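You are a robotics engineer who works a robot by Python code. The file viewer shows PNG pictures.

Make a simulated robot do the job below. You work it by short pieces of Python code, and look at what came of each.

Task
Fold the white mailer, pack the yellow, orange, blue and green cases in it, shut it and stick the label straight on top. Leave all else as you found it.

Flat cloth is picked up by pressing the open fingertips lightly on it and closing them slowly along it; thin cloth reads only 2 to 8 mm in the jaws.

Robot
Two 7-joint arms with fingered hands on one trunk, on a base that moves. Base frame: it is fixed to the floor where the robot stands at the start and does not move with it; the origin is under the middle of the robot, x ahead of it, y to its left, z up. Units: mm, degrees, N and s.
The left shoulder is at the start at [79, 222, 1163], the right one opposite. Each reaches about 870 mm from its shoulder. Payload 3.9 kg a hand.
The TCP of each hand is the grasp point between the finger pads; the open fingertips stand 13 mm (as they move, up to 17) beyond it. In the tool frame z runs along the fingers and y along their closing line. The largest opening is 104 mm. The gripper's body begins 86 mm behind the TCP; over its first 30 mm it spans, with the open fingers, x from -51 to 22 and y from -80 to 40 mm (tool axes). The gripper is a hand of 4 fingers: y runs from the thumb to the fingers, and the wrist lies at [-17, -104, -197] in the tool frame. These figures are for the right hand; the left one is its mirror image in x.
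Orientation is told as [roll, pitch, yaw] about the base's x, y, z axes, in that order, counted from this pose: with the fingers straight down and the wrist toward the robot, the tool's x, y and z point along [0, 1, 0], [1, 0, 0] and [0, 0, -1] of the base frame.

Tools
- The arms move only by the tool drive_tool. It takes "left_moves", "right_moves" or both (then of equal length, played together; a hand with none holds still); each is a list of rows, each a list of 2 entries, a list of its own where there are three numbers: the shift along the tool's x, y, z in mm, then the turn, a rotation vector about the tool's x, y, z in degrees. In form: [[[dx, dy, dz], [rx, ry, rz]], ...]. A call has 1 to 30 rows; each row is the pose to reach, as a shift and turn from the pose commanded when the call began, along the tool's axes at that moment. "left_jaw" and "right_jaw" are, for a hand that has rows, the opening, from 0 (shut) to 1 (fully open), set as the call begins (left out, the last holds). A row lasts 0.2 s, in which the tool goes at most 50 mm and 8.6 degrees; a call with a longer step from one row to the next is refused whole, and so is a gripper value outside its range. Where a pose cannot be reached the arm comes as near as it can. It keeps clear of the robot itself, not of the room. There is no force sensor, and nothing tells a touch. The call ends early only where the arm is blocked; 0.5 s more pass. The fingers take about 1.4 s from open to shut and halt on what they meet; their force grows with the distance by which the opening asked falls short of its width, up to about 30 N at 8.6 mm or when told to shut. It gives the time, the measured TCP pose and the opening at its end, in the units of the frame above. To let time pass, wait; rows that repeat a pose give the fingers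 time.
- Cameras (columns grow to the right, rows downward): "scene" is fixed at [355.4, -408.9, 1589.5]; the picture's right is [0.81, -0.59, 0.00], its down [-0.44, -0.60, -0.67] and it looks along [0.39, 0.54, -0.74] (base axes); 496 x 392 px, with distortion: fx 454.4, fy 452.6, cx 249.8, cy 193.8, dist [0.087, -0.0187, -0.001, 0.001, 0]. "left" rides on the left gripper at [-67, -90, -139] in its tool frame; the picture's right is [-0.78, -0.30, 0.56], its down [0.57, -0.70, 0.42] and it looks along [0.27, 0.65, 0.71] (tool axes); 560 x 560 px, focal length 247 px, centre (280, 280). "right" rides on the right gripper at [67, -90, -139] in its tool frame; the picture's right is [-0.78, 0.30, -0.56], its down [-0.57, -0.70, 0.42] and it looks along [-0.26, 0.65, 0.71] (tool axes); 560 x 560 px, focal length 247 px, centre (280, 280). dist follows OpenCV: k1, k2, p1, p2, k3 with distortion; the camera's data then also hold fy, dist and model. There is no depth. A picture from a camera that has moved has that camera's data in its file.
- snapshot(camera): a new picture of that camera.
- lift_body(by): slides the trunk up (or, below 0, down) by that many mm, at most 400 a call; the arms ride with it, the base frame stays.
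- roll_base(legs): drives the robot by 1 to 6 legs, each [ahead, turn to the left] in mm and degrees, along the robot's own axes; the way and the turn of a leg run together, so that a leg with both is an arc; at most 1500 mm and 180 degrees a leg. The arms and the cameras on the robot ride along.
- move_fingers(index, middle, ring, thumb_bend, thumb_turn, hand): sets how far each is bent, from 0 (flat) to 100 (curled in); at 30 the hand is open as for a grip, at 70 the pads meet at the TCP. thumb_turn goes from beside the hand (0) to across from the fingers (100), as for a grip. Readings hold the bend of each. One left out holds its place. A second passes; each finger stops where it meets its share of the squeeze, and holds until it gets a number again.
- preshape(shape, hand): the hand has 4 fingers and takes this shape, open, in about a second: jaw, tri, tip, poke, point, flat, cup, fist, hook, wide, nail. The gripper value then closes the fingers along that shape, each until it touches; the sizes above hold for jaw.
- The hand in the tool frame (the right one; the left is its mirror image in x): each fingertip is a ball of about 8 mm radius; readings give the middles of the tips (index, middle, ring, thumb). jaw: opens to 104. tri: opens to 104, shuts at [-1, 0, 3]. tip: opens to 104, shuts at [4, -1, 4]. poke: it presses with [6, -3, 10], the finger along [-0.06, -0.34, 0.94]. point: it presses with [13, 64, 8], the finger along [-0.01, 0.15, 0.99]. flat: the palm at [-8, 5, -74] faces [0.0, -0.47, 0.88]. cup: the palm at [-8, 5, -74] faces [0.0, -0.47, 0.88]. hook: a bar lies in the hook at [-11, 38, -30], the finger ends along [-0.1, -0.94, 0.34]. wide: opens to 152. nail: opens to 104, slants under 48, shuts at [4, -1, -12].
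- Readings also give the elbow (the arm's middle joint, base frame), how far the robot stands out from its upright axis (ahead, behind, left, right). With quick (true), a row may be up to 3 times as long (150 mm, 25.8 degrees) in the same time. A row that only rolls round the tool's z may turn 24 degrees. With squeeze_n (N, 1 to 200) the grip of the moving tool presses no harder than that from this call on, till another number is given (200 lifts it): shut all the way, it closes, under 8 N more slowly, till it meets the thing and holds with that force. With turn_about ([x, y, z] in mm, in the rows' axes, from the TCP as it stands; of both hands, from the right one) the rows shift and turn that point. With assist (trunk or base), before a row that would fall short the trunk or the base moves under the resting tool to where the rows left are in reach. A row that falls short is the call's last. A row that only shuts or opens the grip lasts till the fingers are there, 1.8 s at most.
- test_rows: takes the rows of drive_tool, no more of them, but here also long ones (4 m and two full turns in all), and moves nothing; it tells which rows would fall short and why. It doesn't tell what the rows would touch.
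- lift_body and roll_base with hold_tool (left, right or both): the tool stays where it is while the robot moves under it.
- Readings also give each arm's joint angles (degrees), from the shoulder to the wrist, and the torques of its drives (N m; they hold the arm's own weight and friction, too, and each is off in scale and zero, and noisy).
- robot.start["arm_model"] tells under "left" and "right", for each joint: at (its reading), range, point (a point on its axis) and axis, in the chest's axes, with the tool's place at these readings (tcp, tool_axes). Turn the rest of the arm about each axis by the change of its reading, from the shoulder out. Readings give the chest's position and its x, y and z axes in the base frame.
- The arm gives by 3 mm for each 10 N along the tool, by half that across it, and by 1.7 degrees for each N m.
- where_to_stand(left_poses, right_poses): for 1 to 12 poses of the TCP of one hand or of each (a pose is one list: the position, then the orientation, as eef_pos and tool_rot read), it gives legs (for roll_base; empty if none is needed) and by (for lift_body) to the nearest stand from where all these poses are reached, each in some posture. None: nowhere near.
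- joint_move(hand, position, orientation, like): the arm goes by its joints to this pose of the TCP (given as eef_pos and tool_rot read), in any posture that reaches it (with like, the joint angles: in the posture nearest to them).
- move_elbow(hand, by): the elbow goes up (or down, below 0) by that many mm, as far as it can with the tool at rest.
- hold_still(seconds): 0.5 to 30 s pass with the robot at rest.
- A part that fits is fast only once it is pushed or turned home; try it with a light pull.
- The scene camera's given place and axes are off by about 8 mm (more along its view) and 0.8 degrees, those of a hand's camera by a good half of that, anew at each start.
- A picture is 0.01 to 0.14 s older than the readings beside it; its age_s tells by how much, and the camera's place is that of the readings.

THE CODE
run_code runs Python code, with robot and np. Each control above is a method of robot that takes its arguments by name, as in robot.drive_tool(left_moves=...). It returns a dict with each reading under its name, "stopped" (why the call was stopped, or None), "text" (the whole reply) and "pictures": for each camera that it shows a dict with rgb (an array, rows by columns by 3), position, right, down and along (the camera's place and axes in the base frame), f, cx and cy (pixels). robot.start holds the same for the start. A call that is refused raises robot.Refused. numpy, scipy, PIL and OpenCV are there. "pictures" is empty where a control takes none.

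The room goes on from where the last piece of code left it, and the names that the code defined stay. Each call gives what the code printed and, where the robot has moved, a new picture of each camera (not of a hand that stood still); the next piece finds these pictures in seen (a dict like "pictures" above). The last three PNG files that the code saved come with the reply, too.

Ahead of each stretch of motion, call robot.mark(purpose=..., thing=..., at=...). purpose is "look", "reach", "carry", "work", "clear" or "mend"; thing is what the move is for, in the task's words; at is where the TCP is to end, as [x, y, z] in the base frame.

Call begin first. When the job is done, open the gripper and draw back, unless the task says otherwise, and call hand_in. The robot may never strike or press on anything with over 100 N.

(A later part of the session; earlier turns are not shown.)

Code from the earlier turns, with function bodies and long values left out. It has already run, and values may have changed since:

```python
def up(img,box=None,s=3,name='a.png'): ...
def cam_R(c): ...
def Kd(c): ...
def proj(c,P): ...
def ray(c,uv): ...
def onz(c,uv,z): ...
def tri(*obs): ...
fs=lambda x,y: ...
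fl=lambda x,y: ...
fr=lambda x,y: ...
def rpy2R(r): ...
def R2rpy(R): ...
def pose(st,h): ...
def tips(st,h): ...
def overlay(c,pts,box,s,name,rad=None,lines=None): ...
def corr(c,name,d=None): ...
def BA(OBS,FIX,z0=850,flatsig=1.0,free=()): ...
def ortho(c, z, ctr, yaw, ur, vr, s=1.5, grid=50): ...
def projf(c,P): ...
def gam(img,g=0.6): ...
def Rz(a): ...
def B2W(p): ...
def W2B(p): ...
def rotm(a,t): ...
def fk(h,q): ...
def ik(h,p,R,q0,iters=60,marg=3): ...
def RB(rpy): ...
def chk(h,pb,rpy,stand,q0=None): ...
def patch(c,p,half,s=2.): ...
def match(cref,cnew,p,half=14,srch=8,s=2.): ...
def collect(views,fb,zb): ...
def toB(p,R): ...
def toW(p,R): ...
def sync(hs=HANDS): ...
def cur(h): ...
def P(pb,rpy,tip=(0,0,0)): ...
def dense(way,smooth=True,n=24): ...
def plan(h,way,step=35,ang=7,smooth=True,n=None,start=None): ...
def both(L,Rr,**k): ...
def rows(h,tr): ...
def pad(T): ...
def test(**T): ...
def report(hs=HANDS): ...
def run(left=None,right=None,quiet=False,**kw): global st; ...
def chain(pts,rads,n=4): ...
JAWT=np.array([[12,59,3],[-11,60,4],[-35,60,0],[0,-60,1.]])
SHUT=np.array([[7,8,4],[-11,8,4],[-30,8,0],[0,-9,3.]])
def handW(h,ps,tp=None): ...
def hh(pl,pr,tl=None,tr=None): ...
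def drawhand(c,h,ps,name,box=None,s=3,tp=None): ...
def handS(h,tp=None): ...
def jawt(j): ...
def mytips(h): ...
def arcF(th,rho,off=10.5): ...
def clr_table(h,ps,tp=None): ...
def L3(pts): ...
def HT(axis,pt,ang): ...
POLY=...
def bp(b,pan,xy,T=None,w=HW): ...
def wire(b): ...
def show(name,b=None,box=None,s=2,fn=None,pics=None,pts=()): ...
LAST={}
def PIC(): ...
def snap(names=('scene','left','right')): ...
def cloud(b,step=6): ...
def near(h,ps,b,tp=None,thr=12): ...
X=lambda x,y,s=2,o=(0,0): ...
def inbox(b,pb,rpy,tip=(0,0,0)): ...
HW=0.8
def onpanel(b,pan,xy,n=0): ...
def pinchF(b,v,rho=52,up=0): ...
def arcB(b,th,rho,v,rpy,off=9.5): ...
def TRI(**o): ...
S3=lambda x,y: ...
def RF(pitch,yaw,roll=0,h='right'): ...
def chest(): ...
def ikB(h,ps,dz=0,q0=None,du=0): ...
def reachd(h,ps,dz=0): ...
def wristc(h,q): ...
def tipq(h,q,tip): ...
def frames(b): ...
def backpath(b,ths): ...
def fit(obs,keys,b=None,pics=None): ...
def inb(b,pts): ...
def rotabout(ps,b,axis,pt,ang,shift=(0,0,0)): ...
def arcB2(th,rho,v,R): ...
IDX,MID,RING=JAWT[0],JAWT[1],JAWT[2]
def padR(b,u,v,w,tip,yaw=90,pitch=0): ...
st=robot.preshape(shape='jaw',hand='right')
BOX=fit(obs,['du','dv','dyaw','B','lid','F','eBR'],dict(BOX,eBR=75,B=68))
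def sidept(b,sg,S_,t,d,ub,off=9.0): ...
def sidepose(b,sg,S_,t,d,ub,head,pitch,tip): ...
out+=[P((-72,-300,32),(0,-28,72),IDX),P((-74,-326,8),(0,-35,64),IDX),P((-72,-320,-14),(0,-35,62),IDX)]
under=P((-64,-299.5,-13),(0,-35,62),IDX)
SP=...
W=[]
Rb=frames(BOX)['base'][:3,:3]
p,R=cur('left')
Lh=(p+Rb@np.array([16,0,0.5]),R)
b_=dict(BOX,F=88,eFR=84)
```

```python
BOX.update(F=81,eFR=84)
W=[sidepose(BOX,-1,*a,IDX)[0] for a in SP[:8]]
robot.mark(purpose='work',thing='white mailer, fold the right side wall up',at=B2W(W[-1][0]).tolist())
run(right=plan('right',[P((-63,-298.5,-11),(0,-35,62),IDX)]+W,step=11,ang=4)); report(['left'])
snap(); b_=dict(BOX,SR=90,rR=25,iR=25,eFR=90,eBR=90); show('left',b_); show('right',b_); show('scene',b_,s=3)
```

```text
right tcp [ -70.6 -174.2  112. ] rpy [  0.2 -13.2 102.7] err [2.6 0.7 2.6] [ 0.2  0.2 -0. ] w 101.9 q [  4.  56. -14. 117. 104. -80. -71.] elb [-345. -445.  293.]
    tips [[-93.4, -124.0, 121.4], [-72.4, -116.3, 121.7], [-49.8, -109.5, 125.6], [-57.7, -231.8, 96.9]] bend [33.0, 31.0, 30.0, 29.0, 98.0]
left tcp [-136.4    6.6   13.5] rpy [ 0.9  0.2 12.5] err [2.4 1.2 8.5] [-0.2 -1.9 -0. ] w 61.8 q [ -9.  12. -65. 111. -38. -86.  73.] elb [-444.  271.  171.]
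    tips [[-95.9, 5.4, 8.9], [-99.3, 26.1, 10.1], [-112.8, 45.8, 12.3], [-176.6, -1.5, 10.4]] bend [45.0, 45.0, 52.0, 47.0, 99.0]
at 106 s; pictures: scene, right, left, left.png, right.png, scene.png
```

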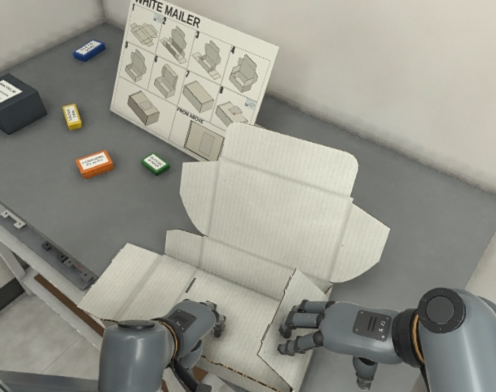

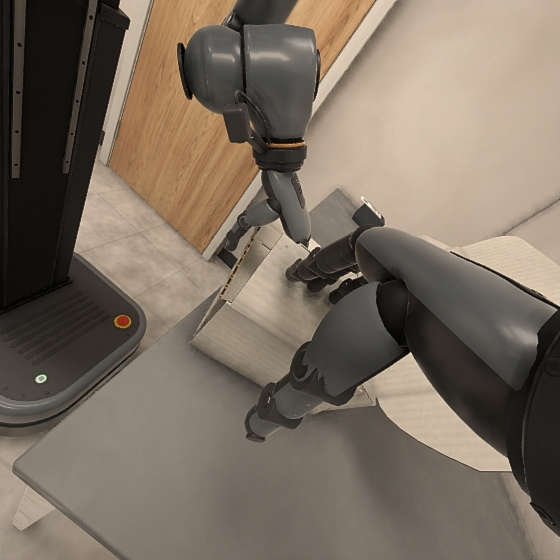

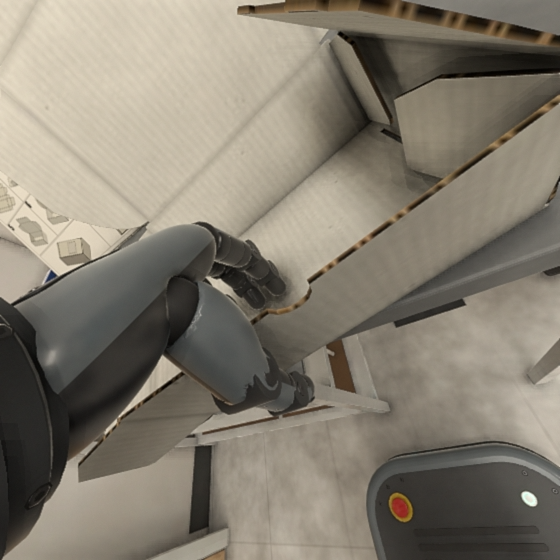

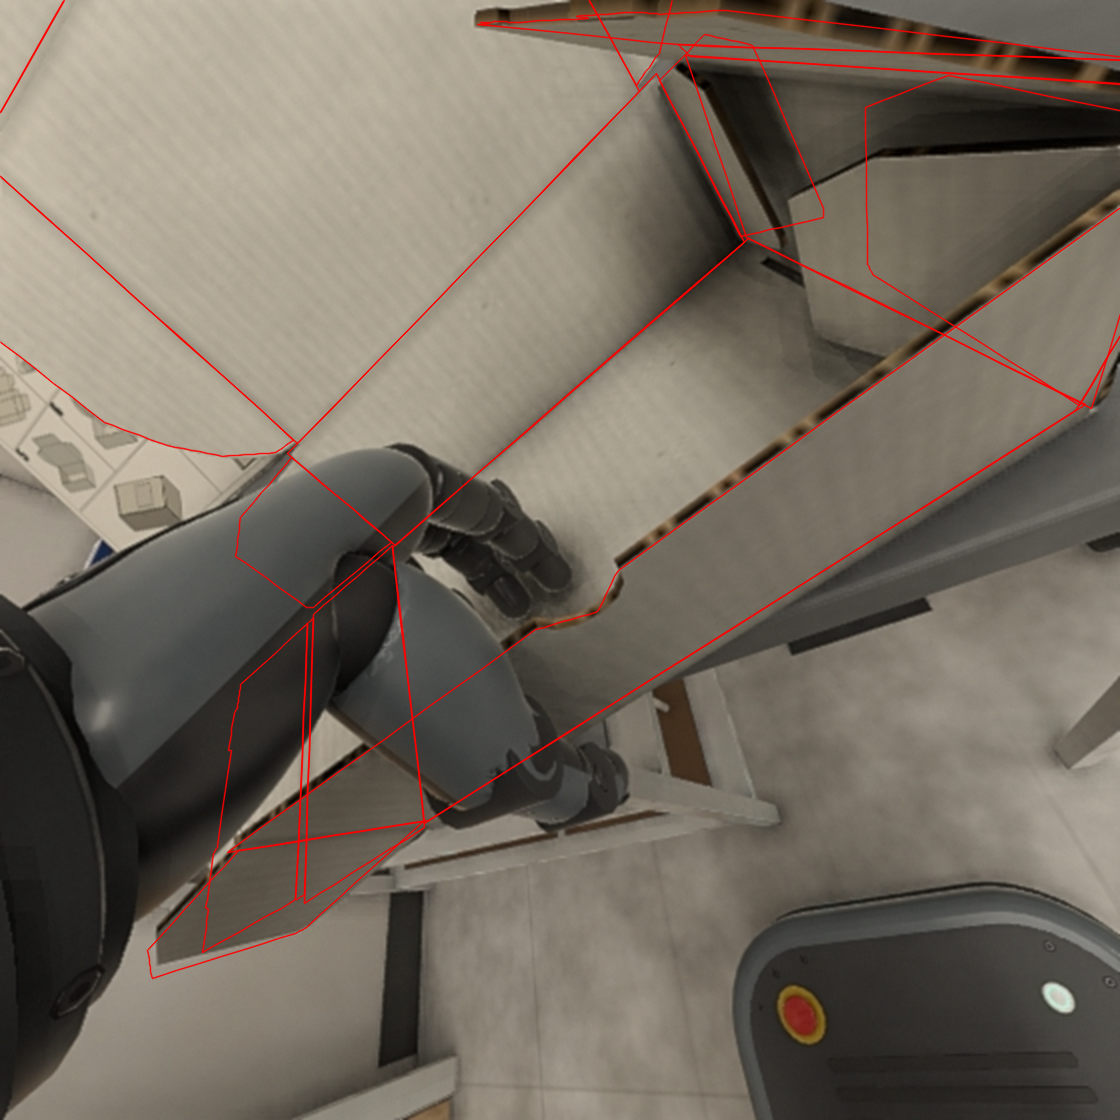

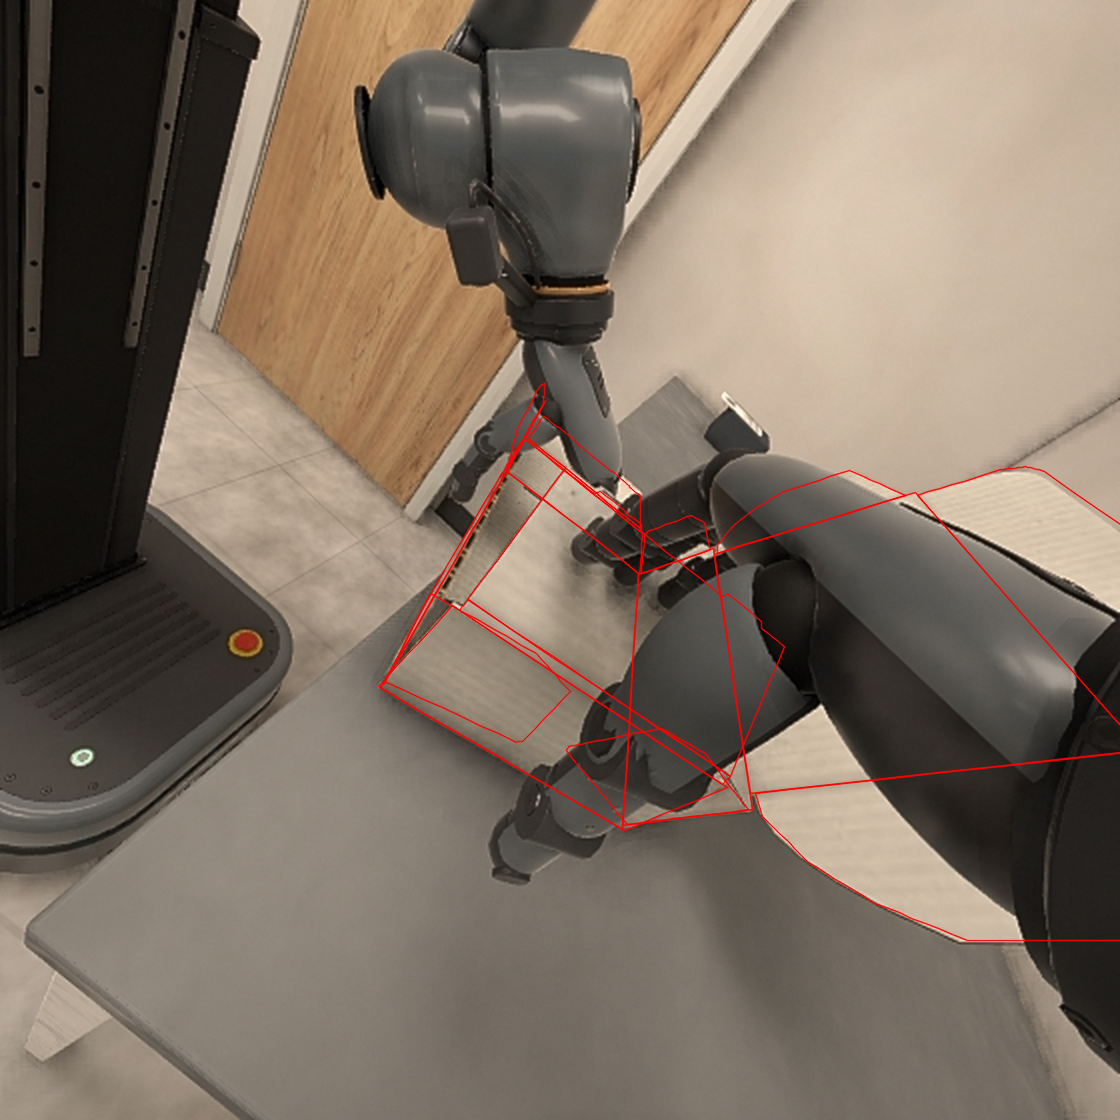

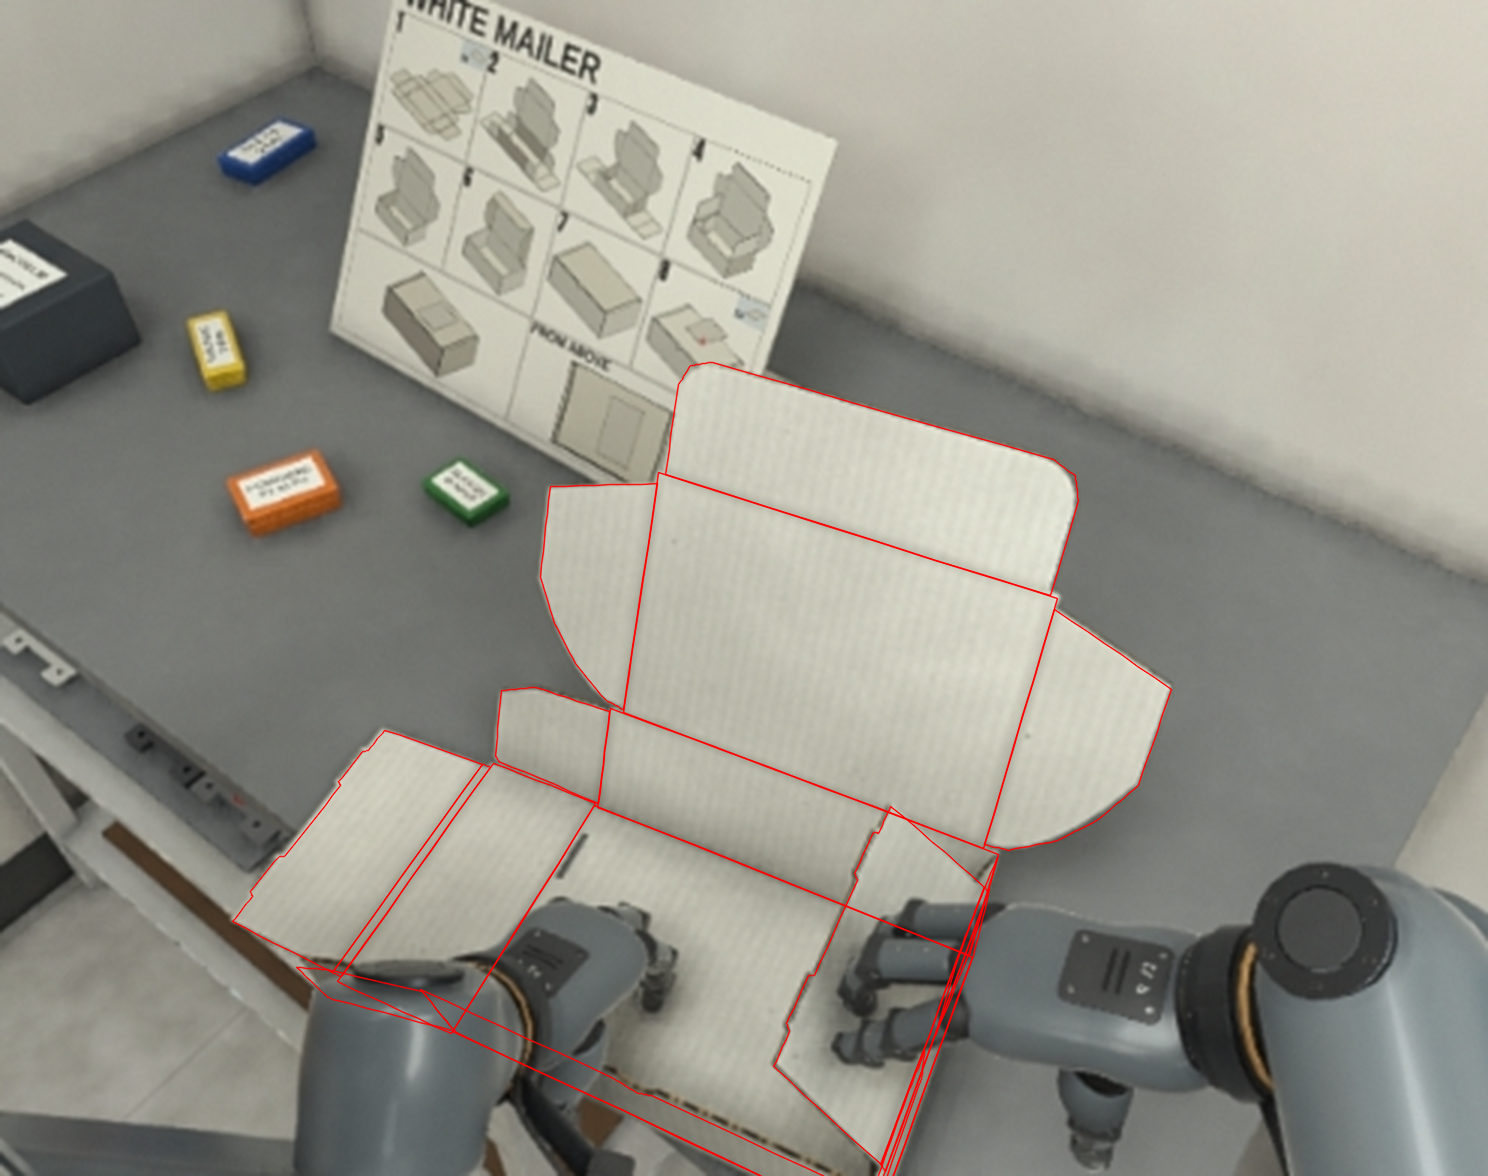

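```python
obs=[('left','eFR',(-138.5,-199.5),X(790,200)),('left','eFR',(-151,-175),X(873,153)),('left','eFR',(-88,-199.5),X(814,330)),('left','eBR',(138.5,-199.5),X(706,85)),('left','eBR',(88,-199.5),X(783,236)),('left','iR',(76,-280),X(476,20)),('scene','iR',(-76,-280),S3(776,1064)),('scene','iR',(76,-280),S3(890,809)),
('right','SR',(-82.5,-201),X(452,602)),('right','SR',(82.5,-201),X(733,778)),('right','SR',(-82.5,-125.2),X(381,687)),('scene','SR',(82.5,-201),S3(989,893)),('left','F',(-157,-11),X(620,563)),('left','base',(59.7,-119),X(765,262)),('scene','base',(59.7,119),S3(585,835))]
b_=fit(obs,['du','dv','dyaw','SR','rR','iR','eFR','eBR','F'],dict(BOX,SR=92,rR=25,iR=25,eFR=110,eBR=110))
up(gam(LAST['left']['rgb'],.7),(300,0,560,220),5,'a.png'); up(LAST['right']['rgb'],(170,220,400,430),5,'b.png'); up(LAST['scene']['rgb'],(230,250,350,392),8,'c.png')
```

```text
{'du': -67.4, 'dv': -20.4, 'dyaw': 13.1, 'SR': 91.9, 'rR': -0.1, 'iR': 47.7, 'eFR': 109.9, 'eBR': 100.9, 'F': 83.0} res [2.7 1.6 2.5 2.5 2.4 0.1 1.4 1.  0.2 4.3 2.6 2.5 1.2 1.3 0.8]
at 106 s; pictures: a.png, b.png, c.png
```

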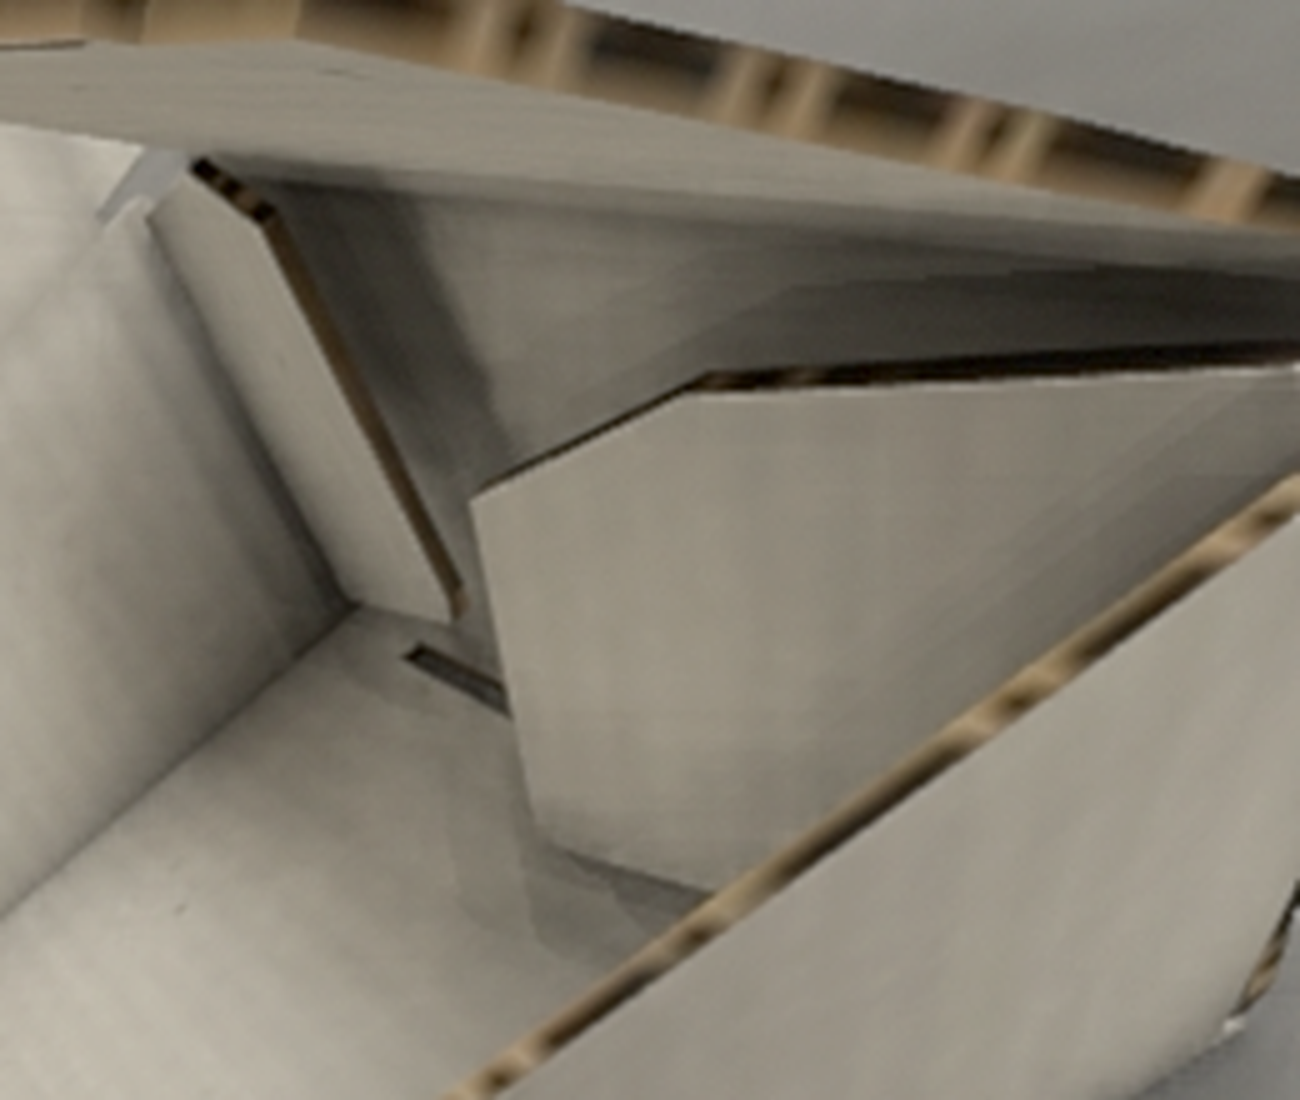

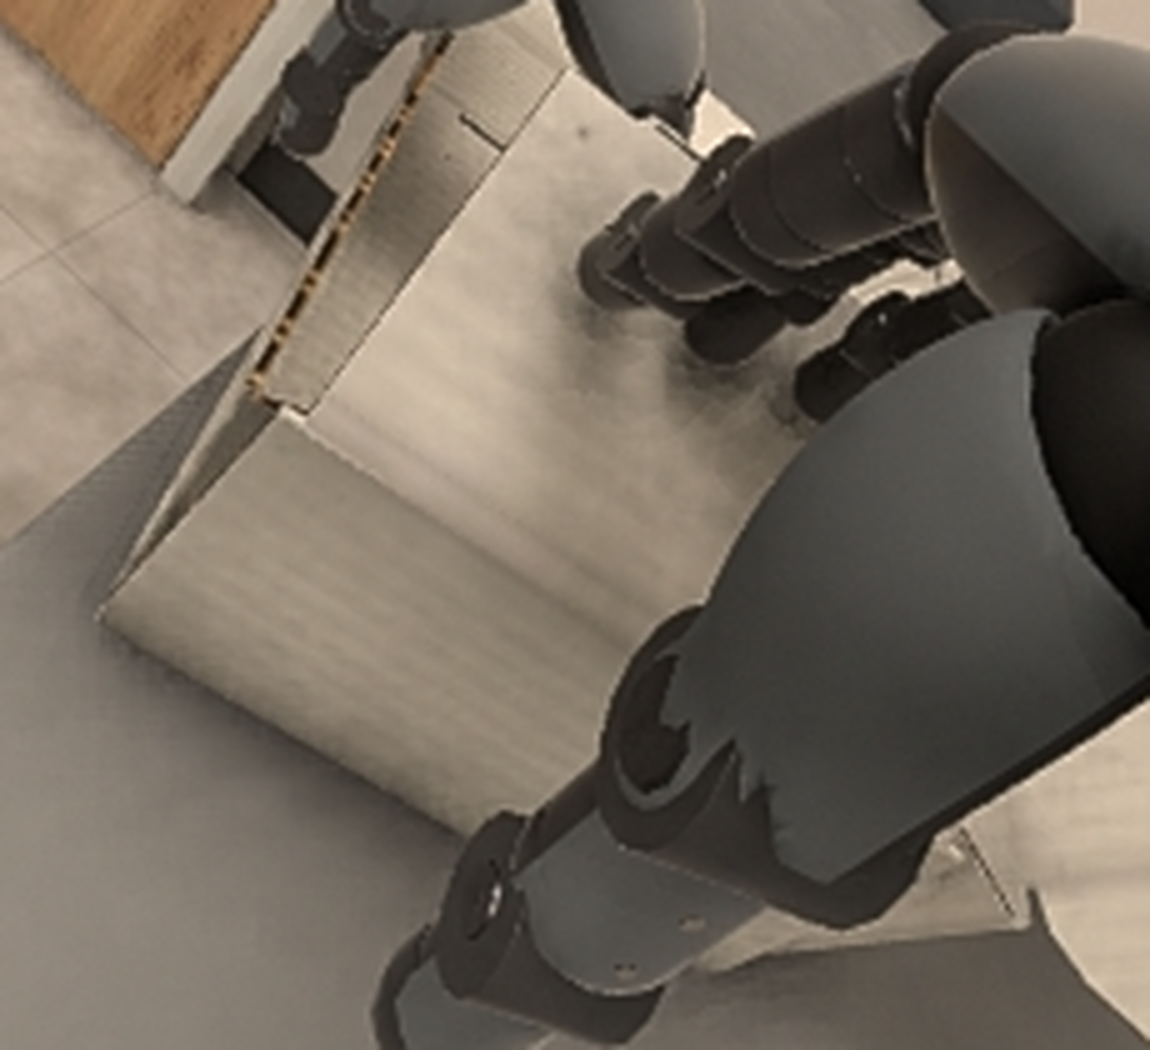

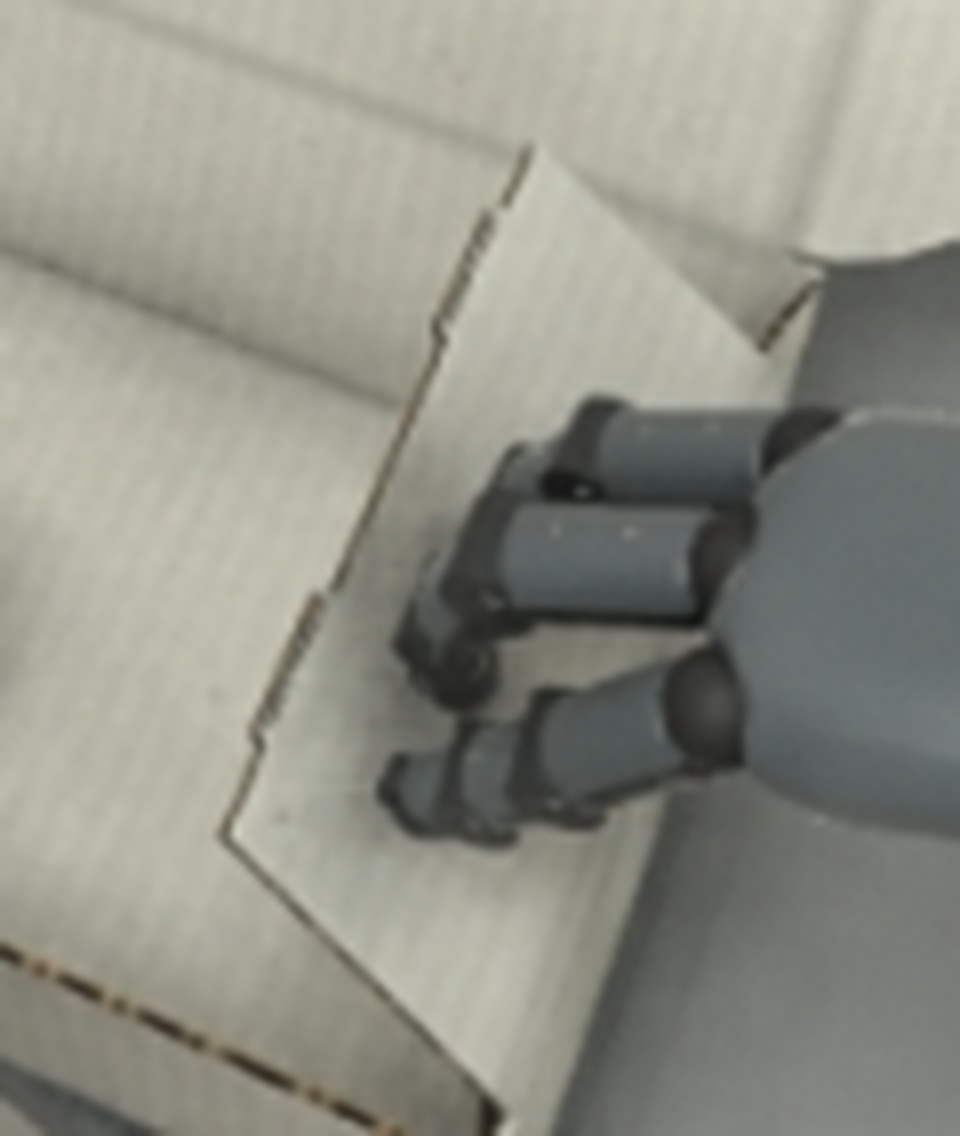

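```python
BOX.update(du=-66.8,dv=-20,dyaw=12.9,F=82,SR=92,rR=24,iR=24,eFR=110,eBR=101)
def onpan(b,pan,pts):
    G=np.linalg.inv(frames(b)[pan]); pts=np.atleast_2d(pts); return (np.c_[pts,np.ones(len(pts))]@G.T)[:,:3]
print(onpan(BOX,'iR',W2B(tips(st,'right'))), onpan(BOX,'iR',cur('right')[0]+JAWT@cur('right')[1].T))
W=[sidepose(BOX,-1,*a,IDX) for a in [(90.5,60,46,-53,90,-11),(89,71,45,-53,90,-8),(88,83,44,-53,90,-5)]]
for w,bb in W: print(w[0]+w[1]@IDX,near('right',w,bb,None,5))
robot.mark(purpose='work',thing='white mailer, roll the right side wall over',at=B2W(W[-1][0][0]).tolist())
run(right=plan('right',[w for w,_ in W],step=6,ang=3))
print(st['right_joint torques'])
snap(); b_=dict(BOX,SR=89,rR=40,iR=40,eFR=90,eBR=90); show('left',b_); show('right',b_); show('scene',b_,box=(200,230,400,392),s=6)
```

```text
[[ -49.2 -251.1  -13.7]
 [ -27.  -253.4  -12.1]
 [  -3.4 -257.2  -14.1]
 [ -38.4 -148.8  -67.6]] [[ -52.6 -253.2   -9.8]
 [ -29.6 -253.6   -8.5]
 [  -5.6 -255.3  -12.2]
 [ -41.  -148.   -65.7]]
[ -99.3 -115.6  112.3] {'mid-iR': -1, 'ring-iR': 3, 'idx-iR': 1}
[ -99.7 -113.6  105.4] {'mid-iR': -1, 'ring-iR': 3, 'idx-iR': 0}
[-100.2 -111.7   97. ] {'mid-iR': -1, 'ring-iR': 3, 'idx-iR': 0}
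right tcp [ -74.5 -163.9   97.9] rpy [  0.   -5.5 102.6] err [0.8 2.7 3.1] [ 0.5  0.1 -0.3] w 102.8 q [  6.  57. -20. 121.  94. -78. -65.] elb [-344. -444.  298.]
    tips [[-97.4, -113.0, 100.0], [-77.8, -99.4, 101.4], [-53.9, -98.0, 103.7], [-62.0, -221.2, 90.6]] bend [33.0, 28.0, 30.0, 29.0, 98.0]
[5.87, 7.69, 6.39, 3.8, -0.85, -0.53, 0.0]
at 108 s; pictures: scene, right, left.png, right.png, scene.png
```

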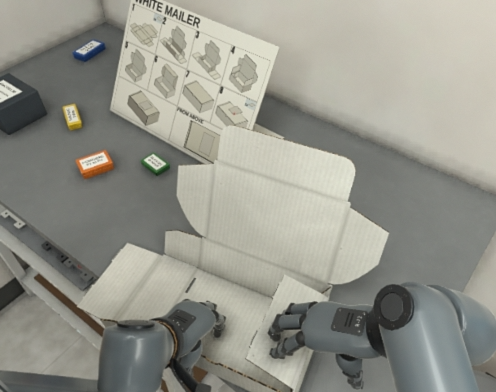

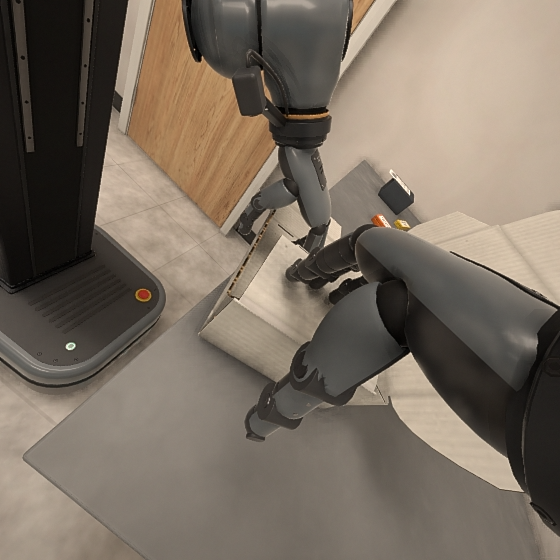

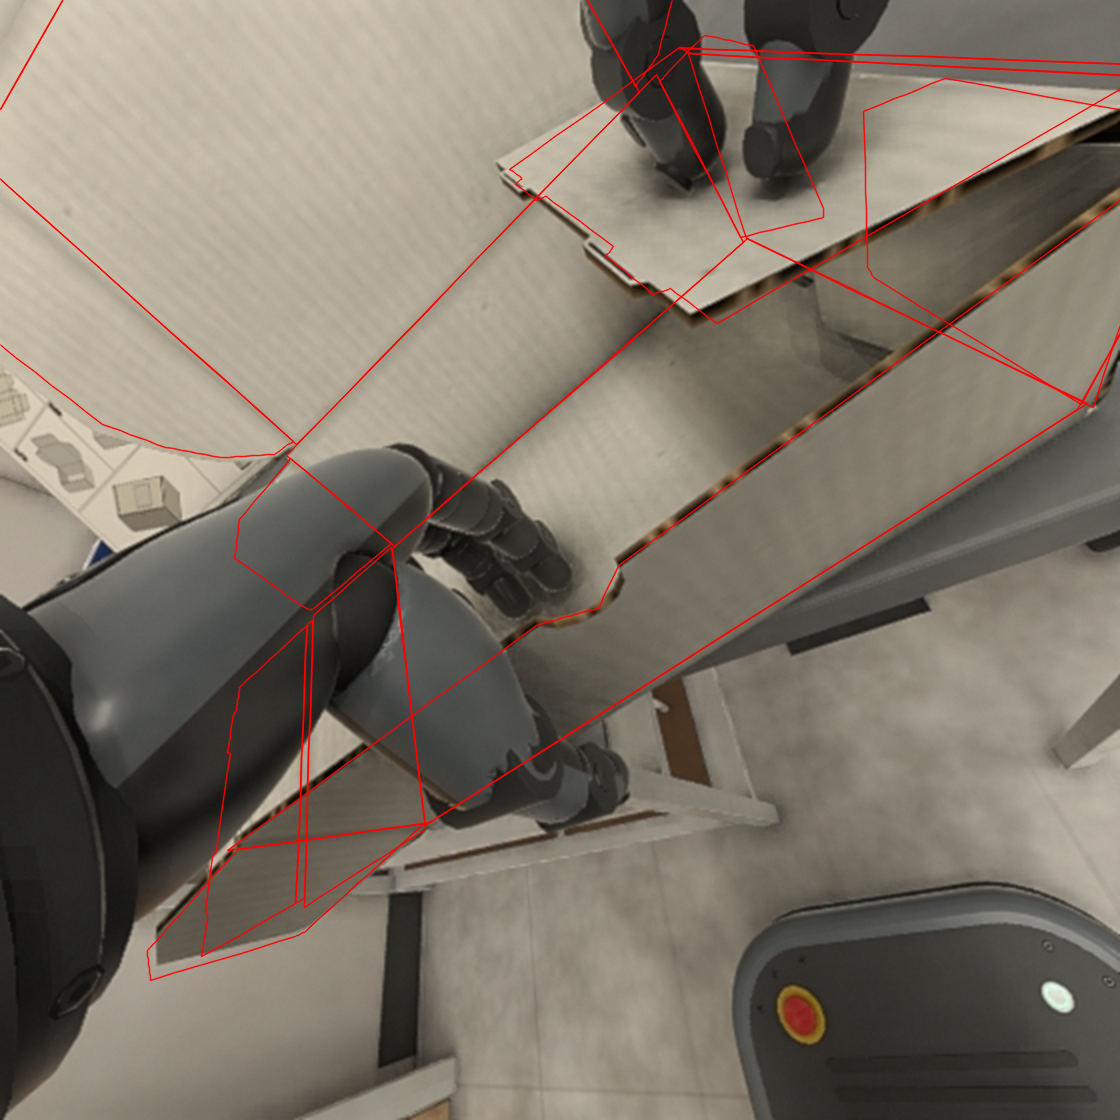

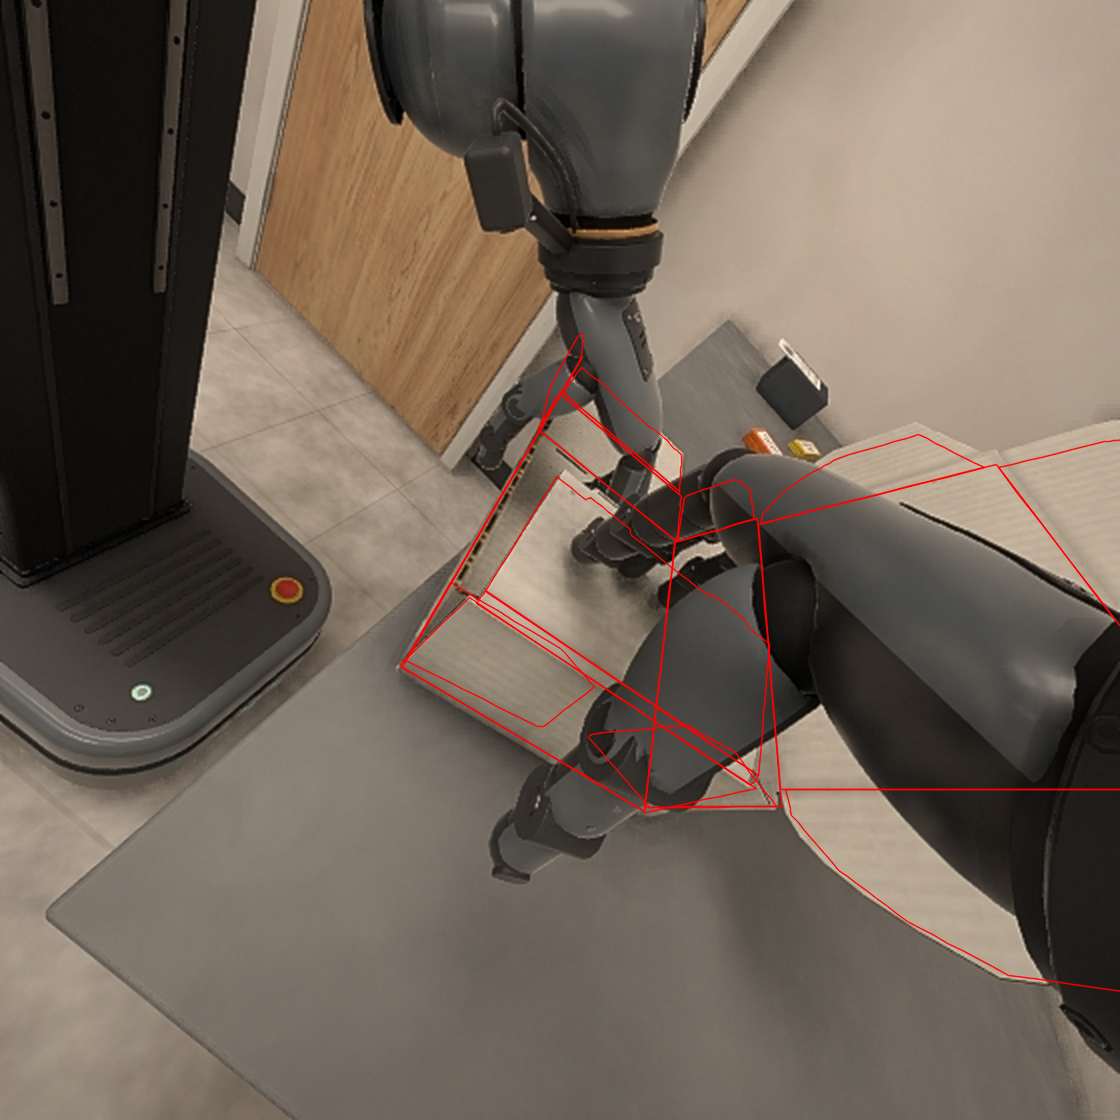

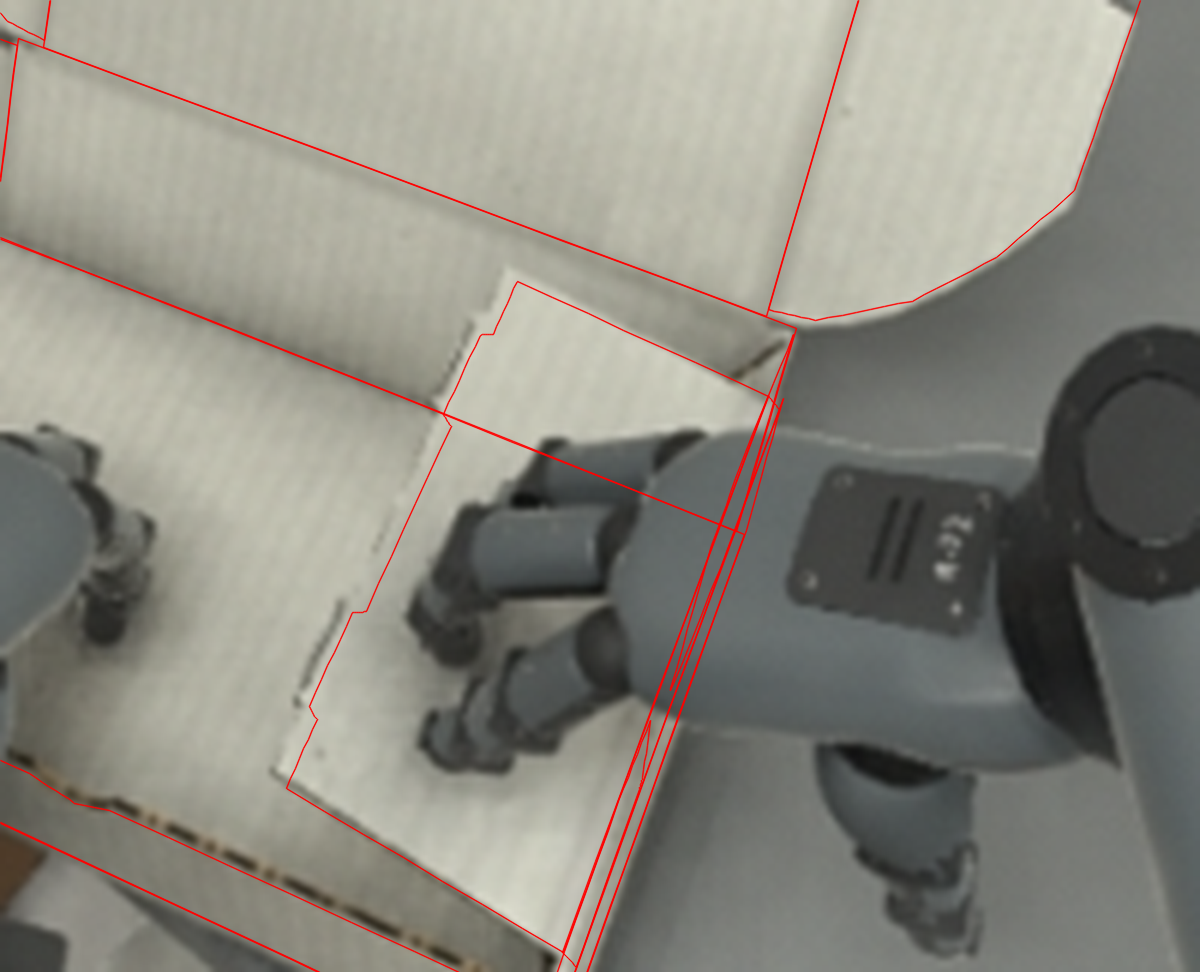

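```python
snap()
print(BOX)
show('scene',BOX)
```

```text
{'du': -66.8, 'dv': -20, 'dyaw': 12.9, 'F': 82, 'B': 68.46711982910455, 'eFL': -8.942807501281122, 'eFR': 110, 'eBL': -1.1153752175333338, 'eBR': 101, 'SL': 0, 'SR': 92, 'rL': 0, 'rR': 24, 'iL': 0, 'iR': 24, 'lid': -2.377969982441459, 'dL': 0, 'dR': 0, 'tuck': 0, 'roll': 0, 'pitch': 0}
at 108 s; pictures: scene.png
```

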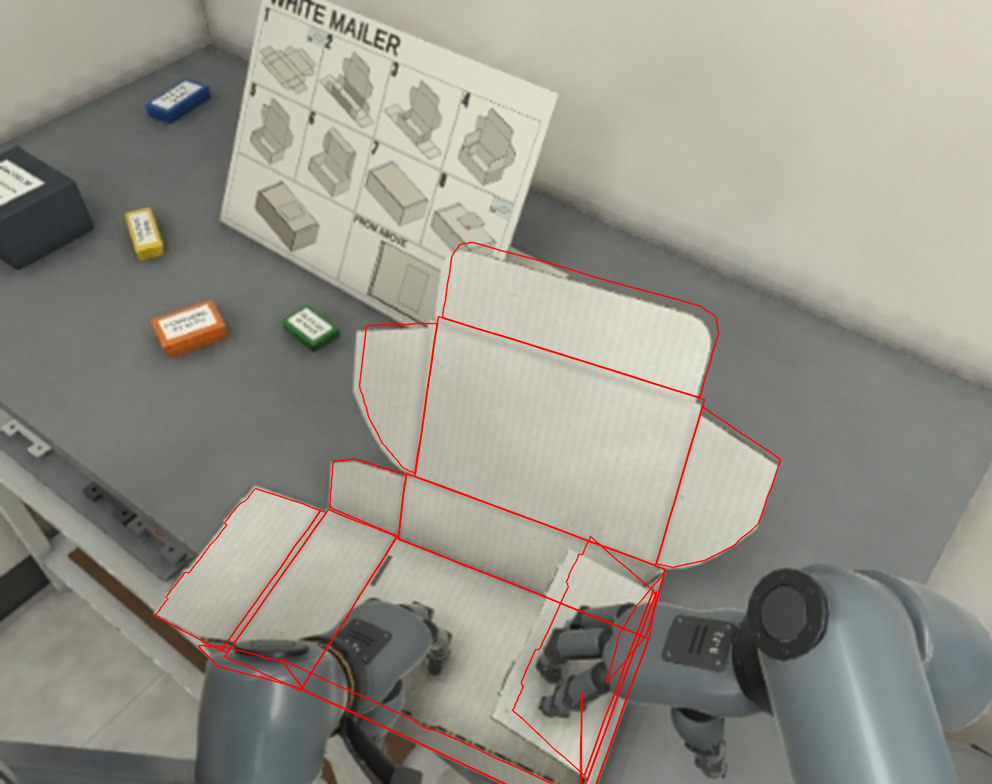

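```python
print(POLY); print(JAWT,SHUT,IDX,MID,RING,HW)
b=dict(BOX); b.update(SR=91.5,rR=39.5,iR=39.5,B=72)
show('right',b,s=2,pics=LAST); show('left',b,s=2,pics=LAST)
show('scene',b,box=(150,200,400,392),s=4,pics=LAST)
report()
```

```text
{'base': [(-81, -125), (81, -125), (81, 125), (-81, 125)], 'F': [(-81, -122.7), (-81, 122.7), (-157, 122.7), (-157, 11), (-147, 0), (-157, -11), (-157, -122.7)], 'B': [(81, -122.7), (81, 122.7), (156.5, 122.7), (156.5, -122.7)], 'lid': [(156.5, -114), (156.5, 114), (315, 114), (315, -114)], 'tuck': [(315, -110), (315, 110), (368, 110), (380, 105), (385, 93), (385, -93), (380, -105), (368, -110)], 'eBL': [(84, 122.7), (85, 197), (88, 199.5), (138.5, 199.5), (151, 175), (154, 122.7)], 'eFL': [(-84, 122.7), (-85, 197), (-88, 199.5), (-138.5, 199.5), (-151, 175), (-154, 122.7)], 'SL': [(-82.5, 125.2), (82.5, 125.2), (82.5, 201), (-82.5, 201)], 'rL': [(-79, 201), (79, 201), (79, 207), (-79, 207)], 'iL': [(-79, 207), (79, 207), (76, 280), (58, 280), (56, 283), (30, 283), (28, 280), (-28, 280), (-30, 283), (-56, 283), (-58, 280), (-76, 280)], 'dL': [(159, 114), (161, 127), (178, 150), (200, 167), (227, 180), (286, 180), (308.5, 114)], 'eBR': [(84, -122.7), (85, -197), (88, -199.5), (138.5, -199.5), (151, -175), (154, -122.7)], 'eFR': [(-84, -122.7), (-85, -197), (-88, -199.5), (-138.5, -199.5), (-151, -175), (-154, -122.7)], 'SR': [(-82.5, -125.2), (82.5, -125.2), (82.5, -201), (-82.5, -201)], 'rR': [(-79, -201), (79, -201), (79, -207), (-79, -207)], 'iR': [(-79, -207), (79, -207), (76, -280), (58, -280), (56, -283), (30, -283), (28, -280), (-28, -280), (-30, -283), (-56, -283), (-58, -280), (-76, -280)], 'dR': [(159, -114), (161, -127), (178, -150), (200, -167), (227, -180), (286, -180), (308.5, -114)]}
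[[ 12.  59.   3.]
 [-11.  60.   4.]
 [-35.  60.   0.]
 [  0. -60.   1.]] [[  7.   8.   4.]
 [-11.   8.   4.]
 [-30.   8.   0.]
 [  0.  -9.   3.]] [12. 59.  3.] [-11.  60.   4.] [-35.  60.   0.] 0.8
left tcp [-136.6    6.7   13.5] rpy [ 0.8  0.2 12.4] err [2.2 1.2 8.5] [-0.3 -1.9 -0.1] w 62.0 q [ -9.  12. -65. 111. -38. -86.  73.] elb [-444.  271.  171.]
    tips [[-96.1, 5.4, 8.9], [-99.4, 26.0, 10.1], [-113.0, 45.8, 12.3], [-176.8, -1.3, 10.4]] bend [45.0, 45.0, 52.0, 47.0, 99.0]
right tcp [ -74.5 -163.9   97.9] rpy [  0.   -5.5 102.6] err [0.8 2.7 3.1] [ 0.5  0.1 -0.3] w 102.8 q [  6.  57. -20. 121.  94. -78. -65.] elb [-344. -444.  298.]
    tips [[-97.4, -113.0, 100.0], [-77.8, -99.4, 101.4], [-53.9, -98.0, 103.7], [-62.0, -221.2, 90.6]] bend [33.0, 28.0, 30.0, 29.0, 98.0]
at 108 s; pictures: right.png, left.png, scene.png
```

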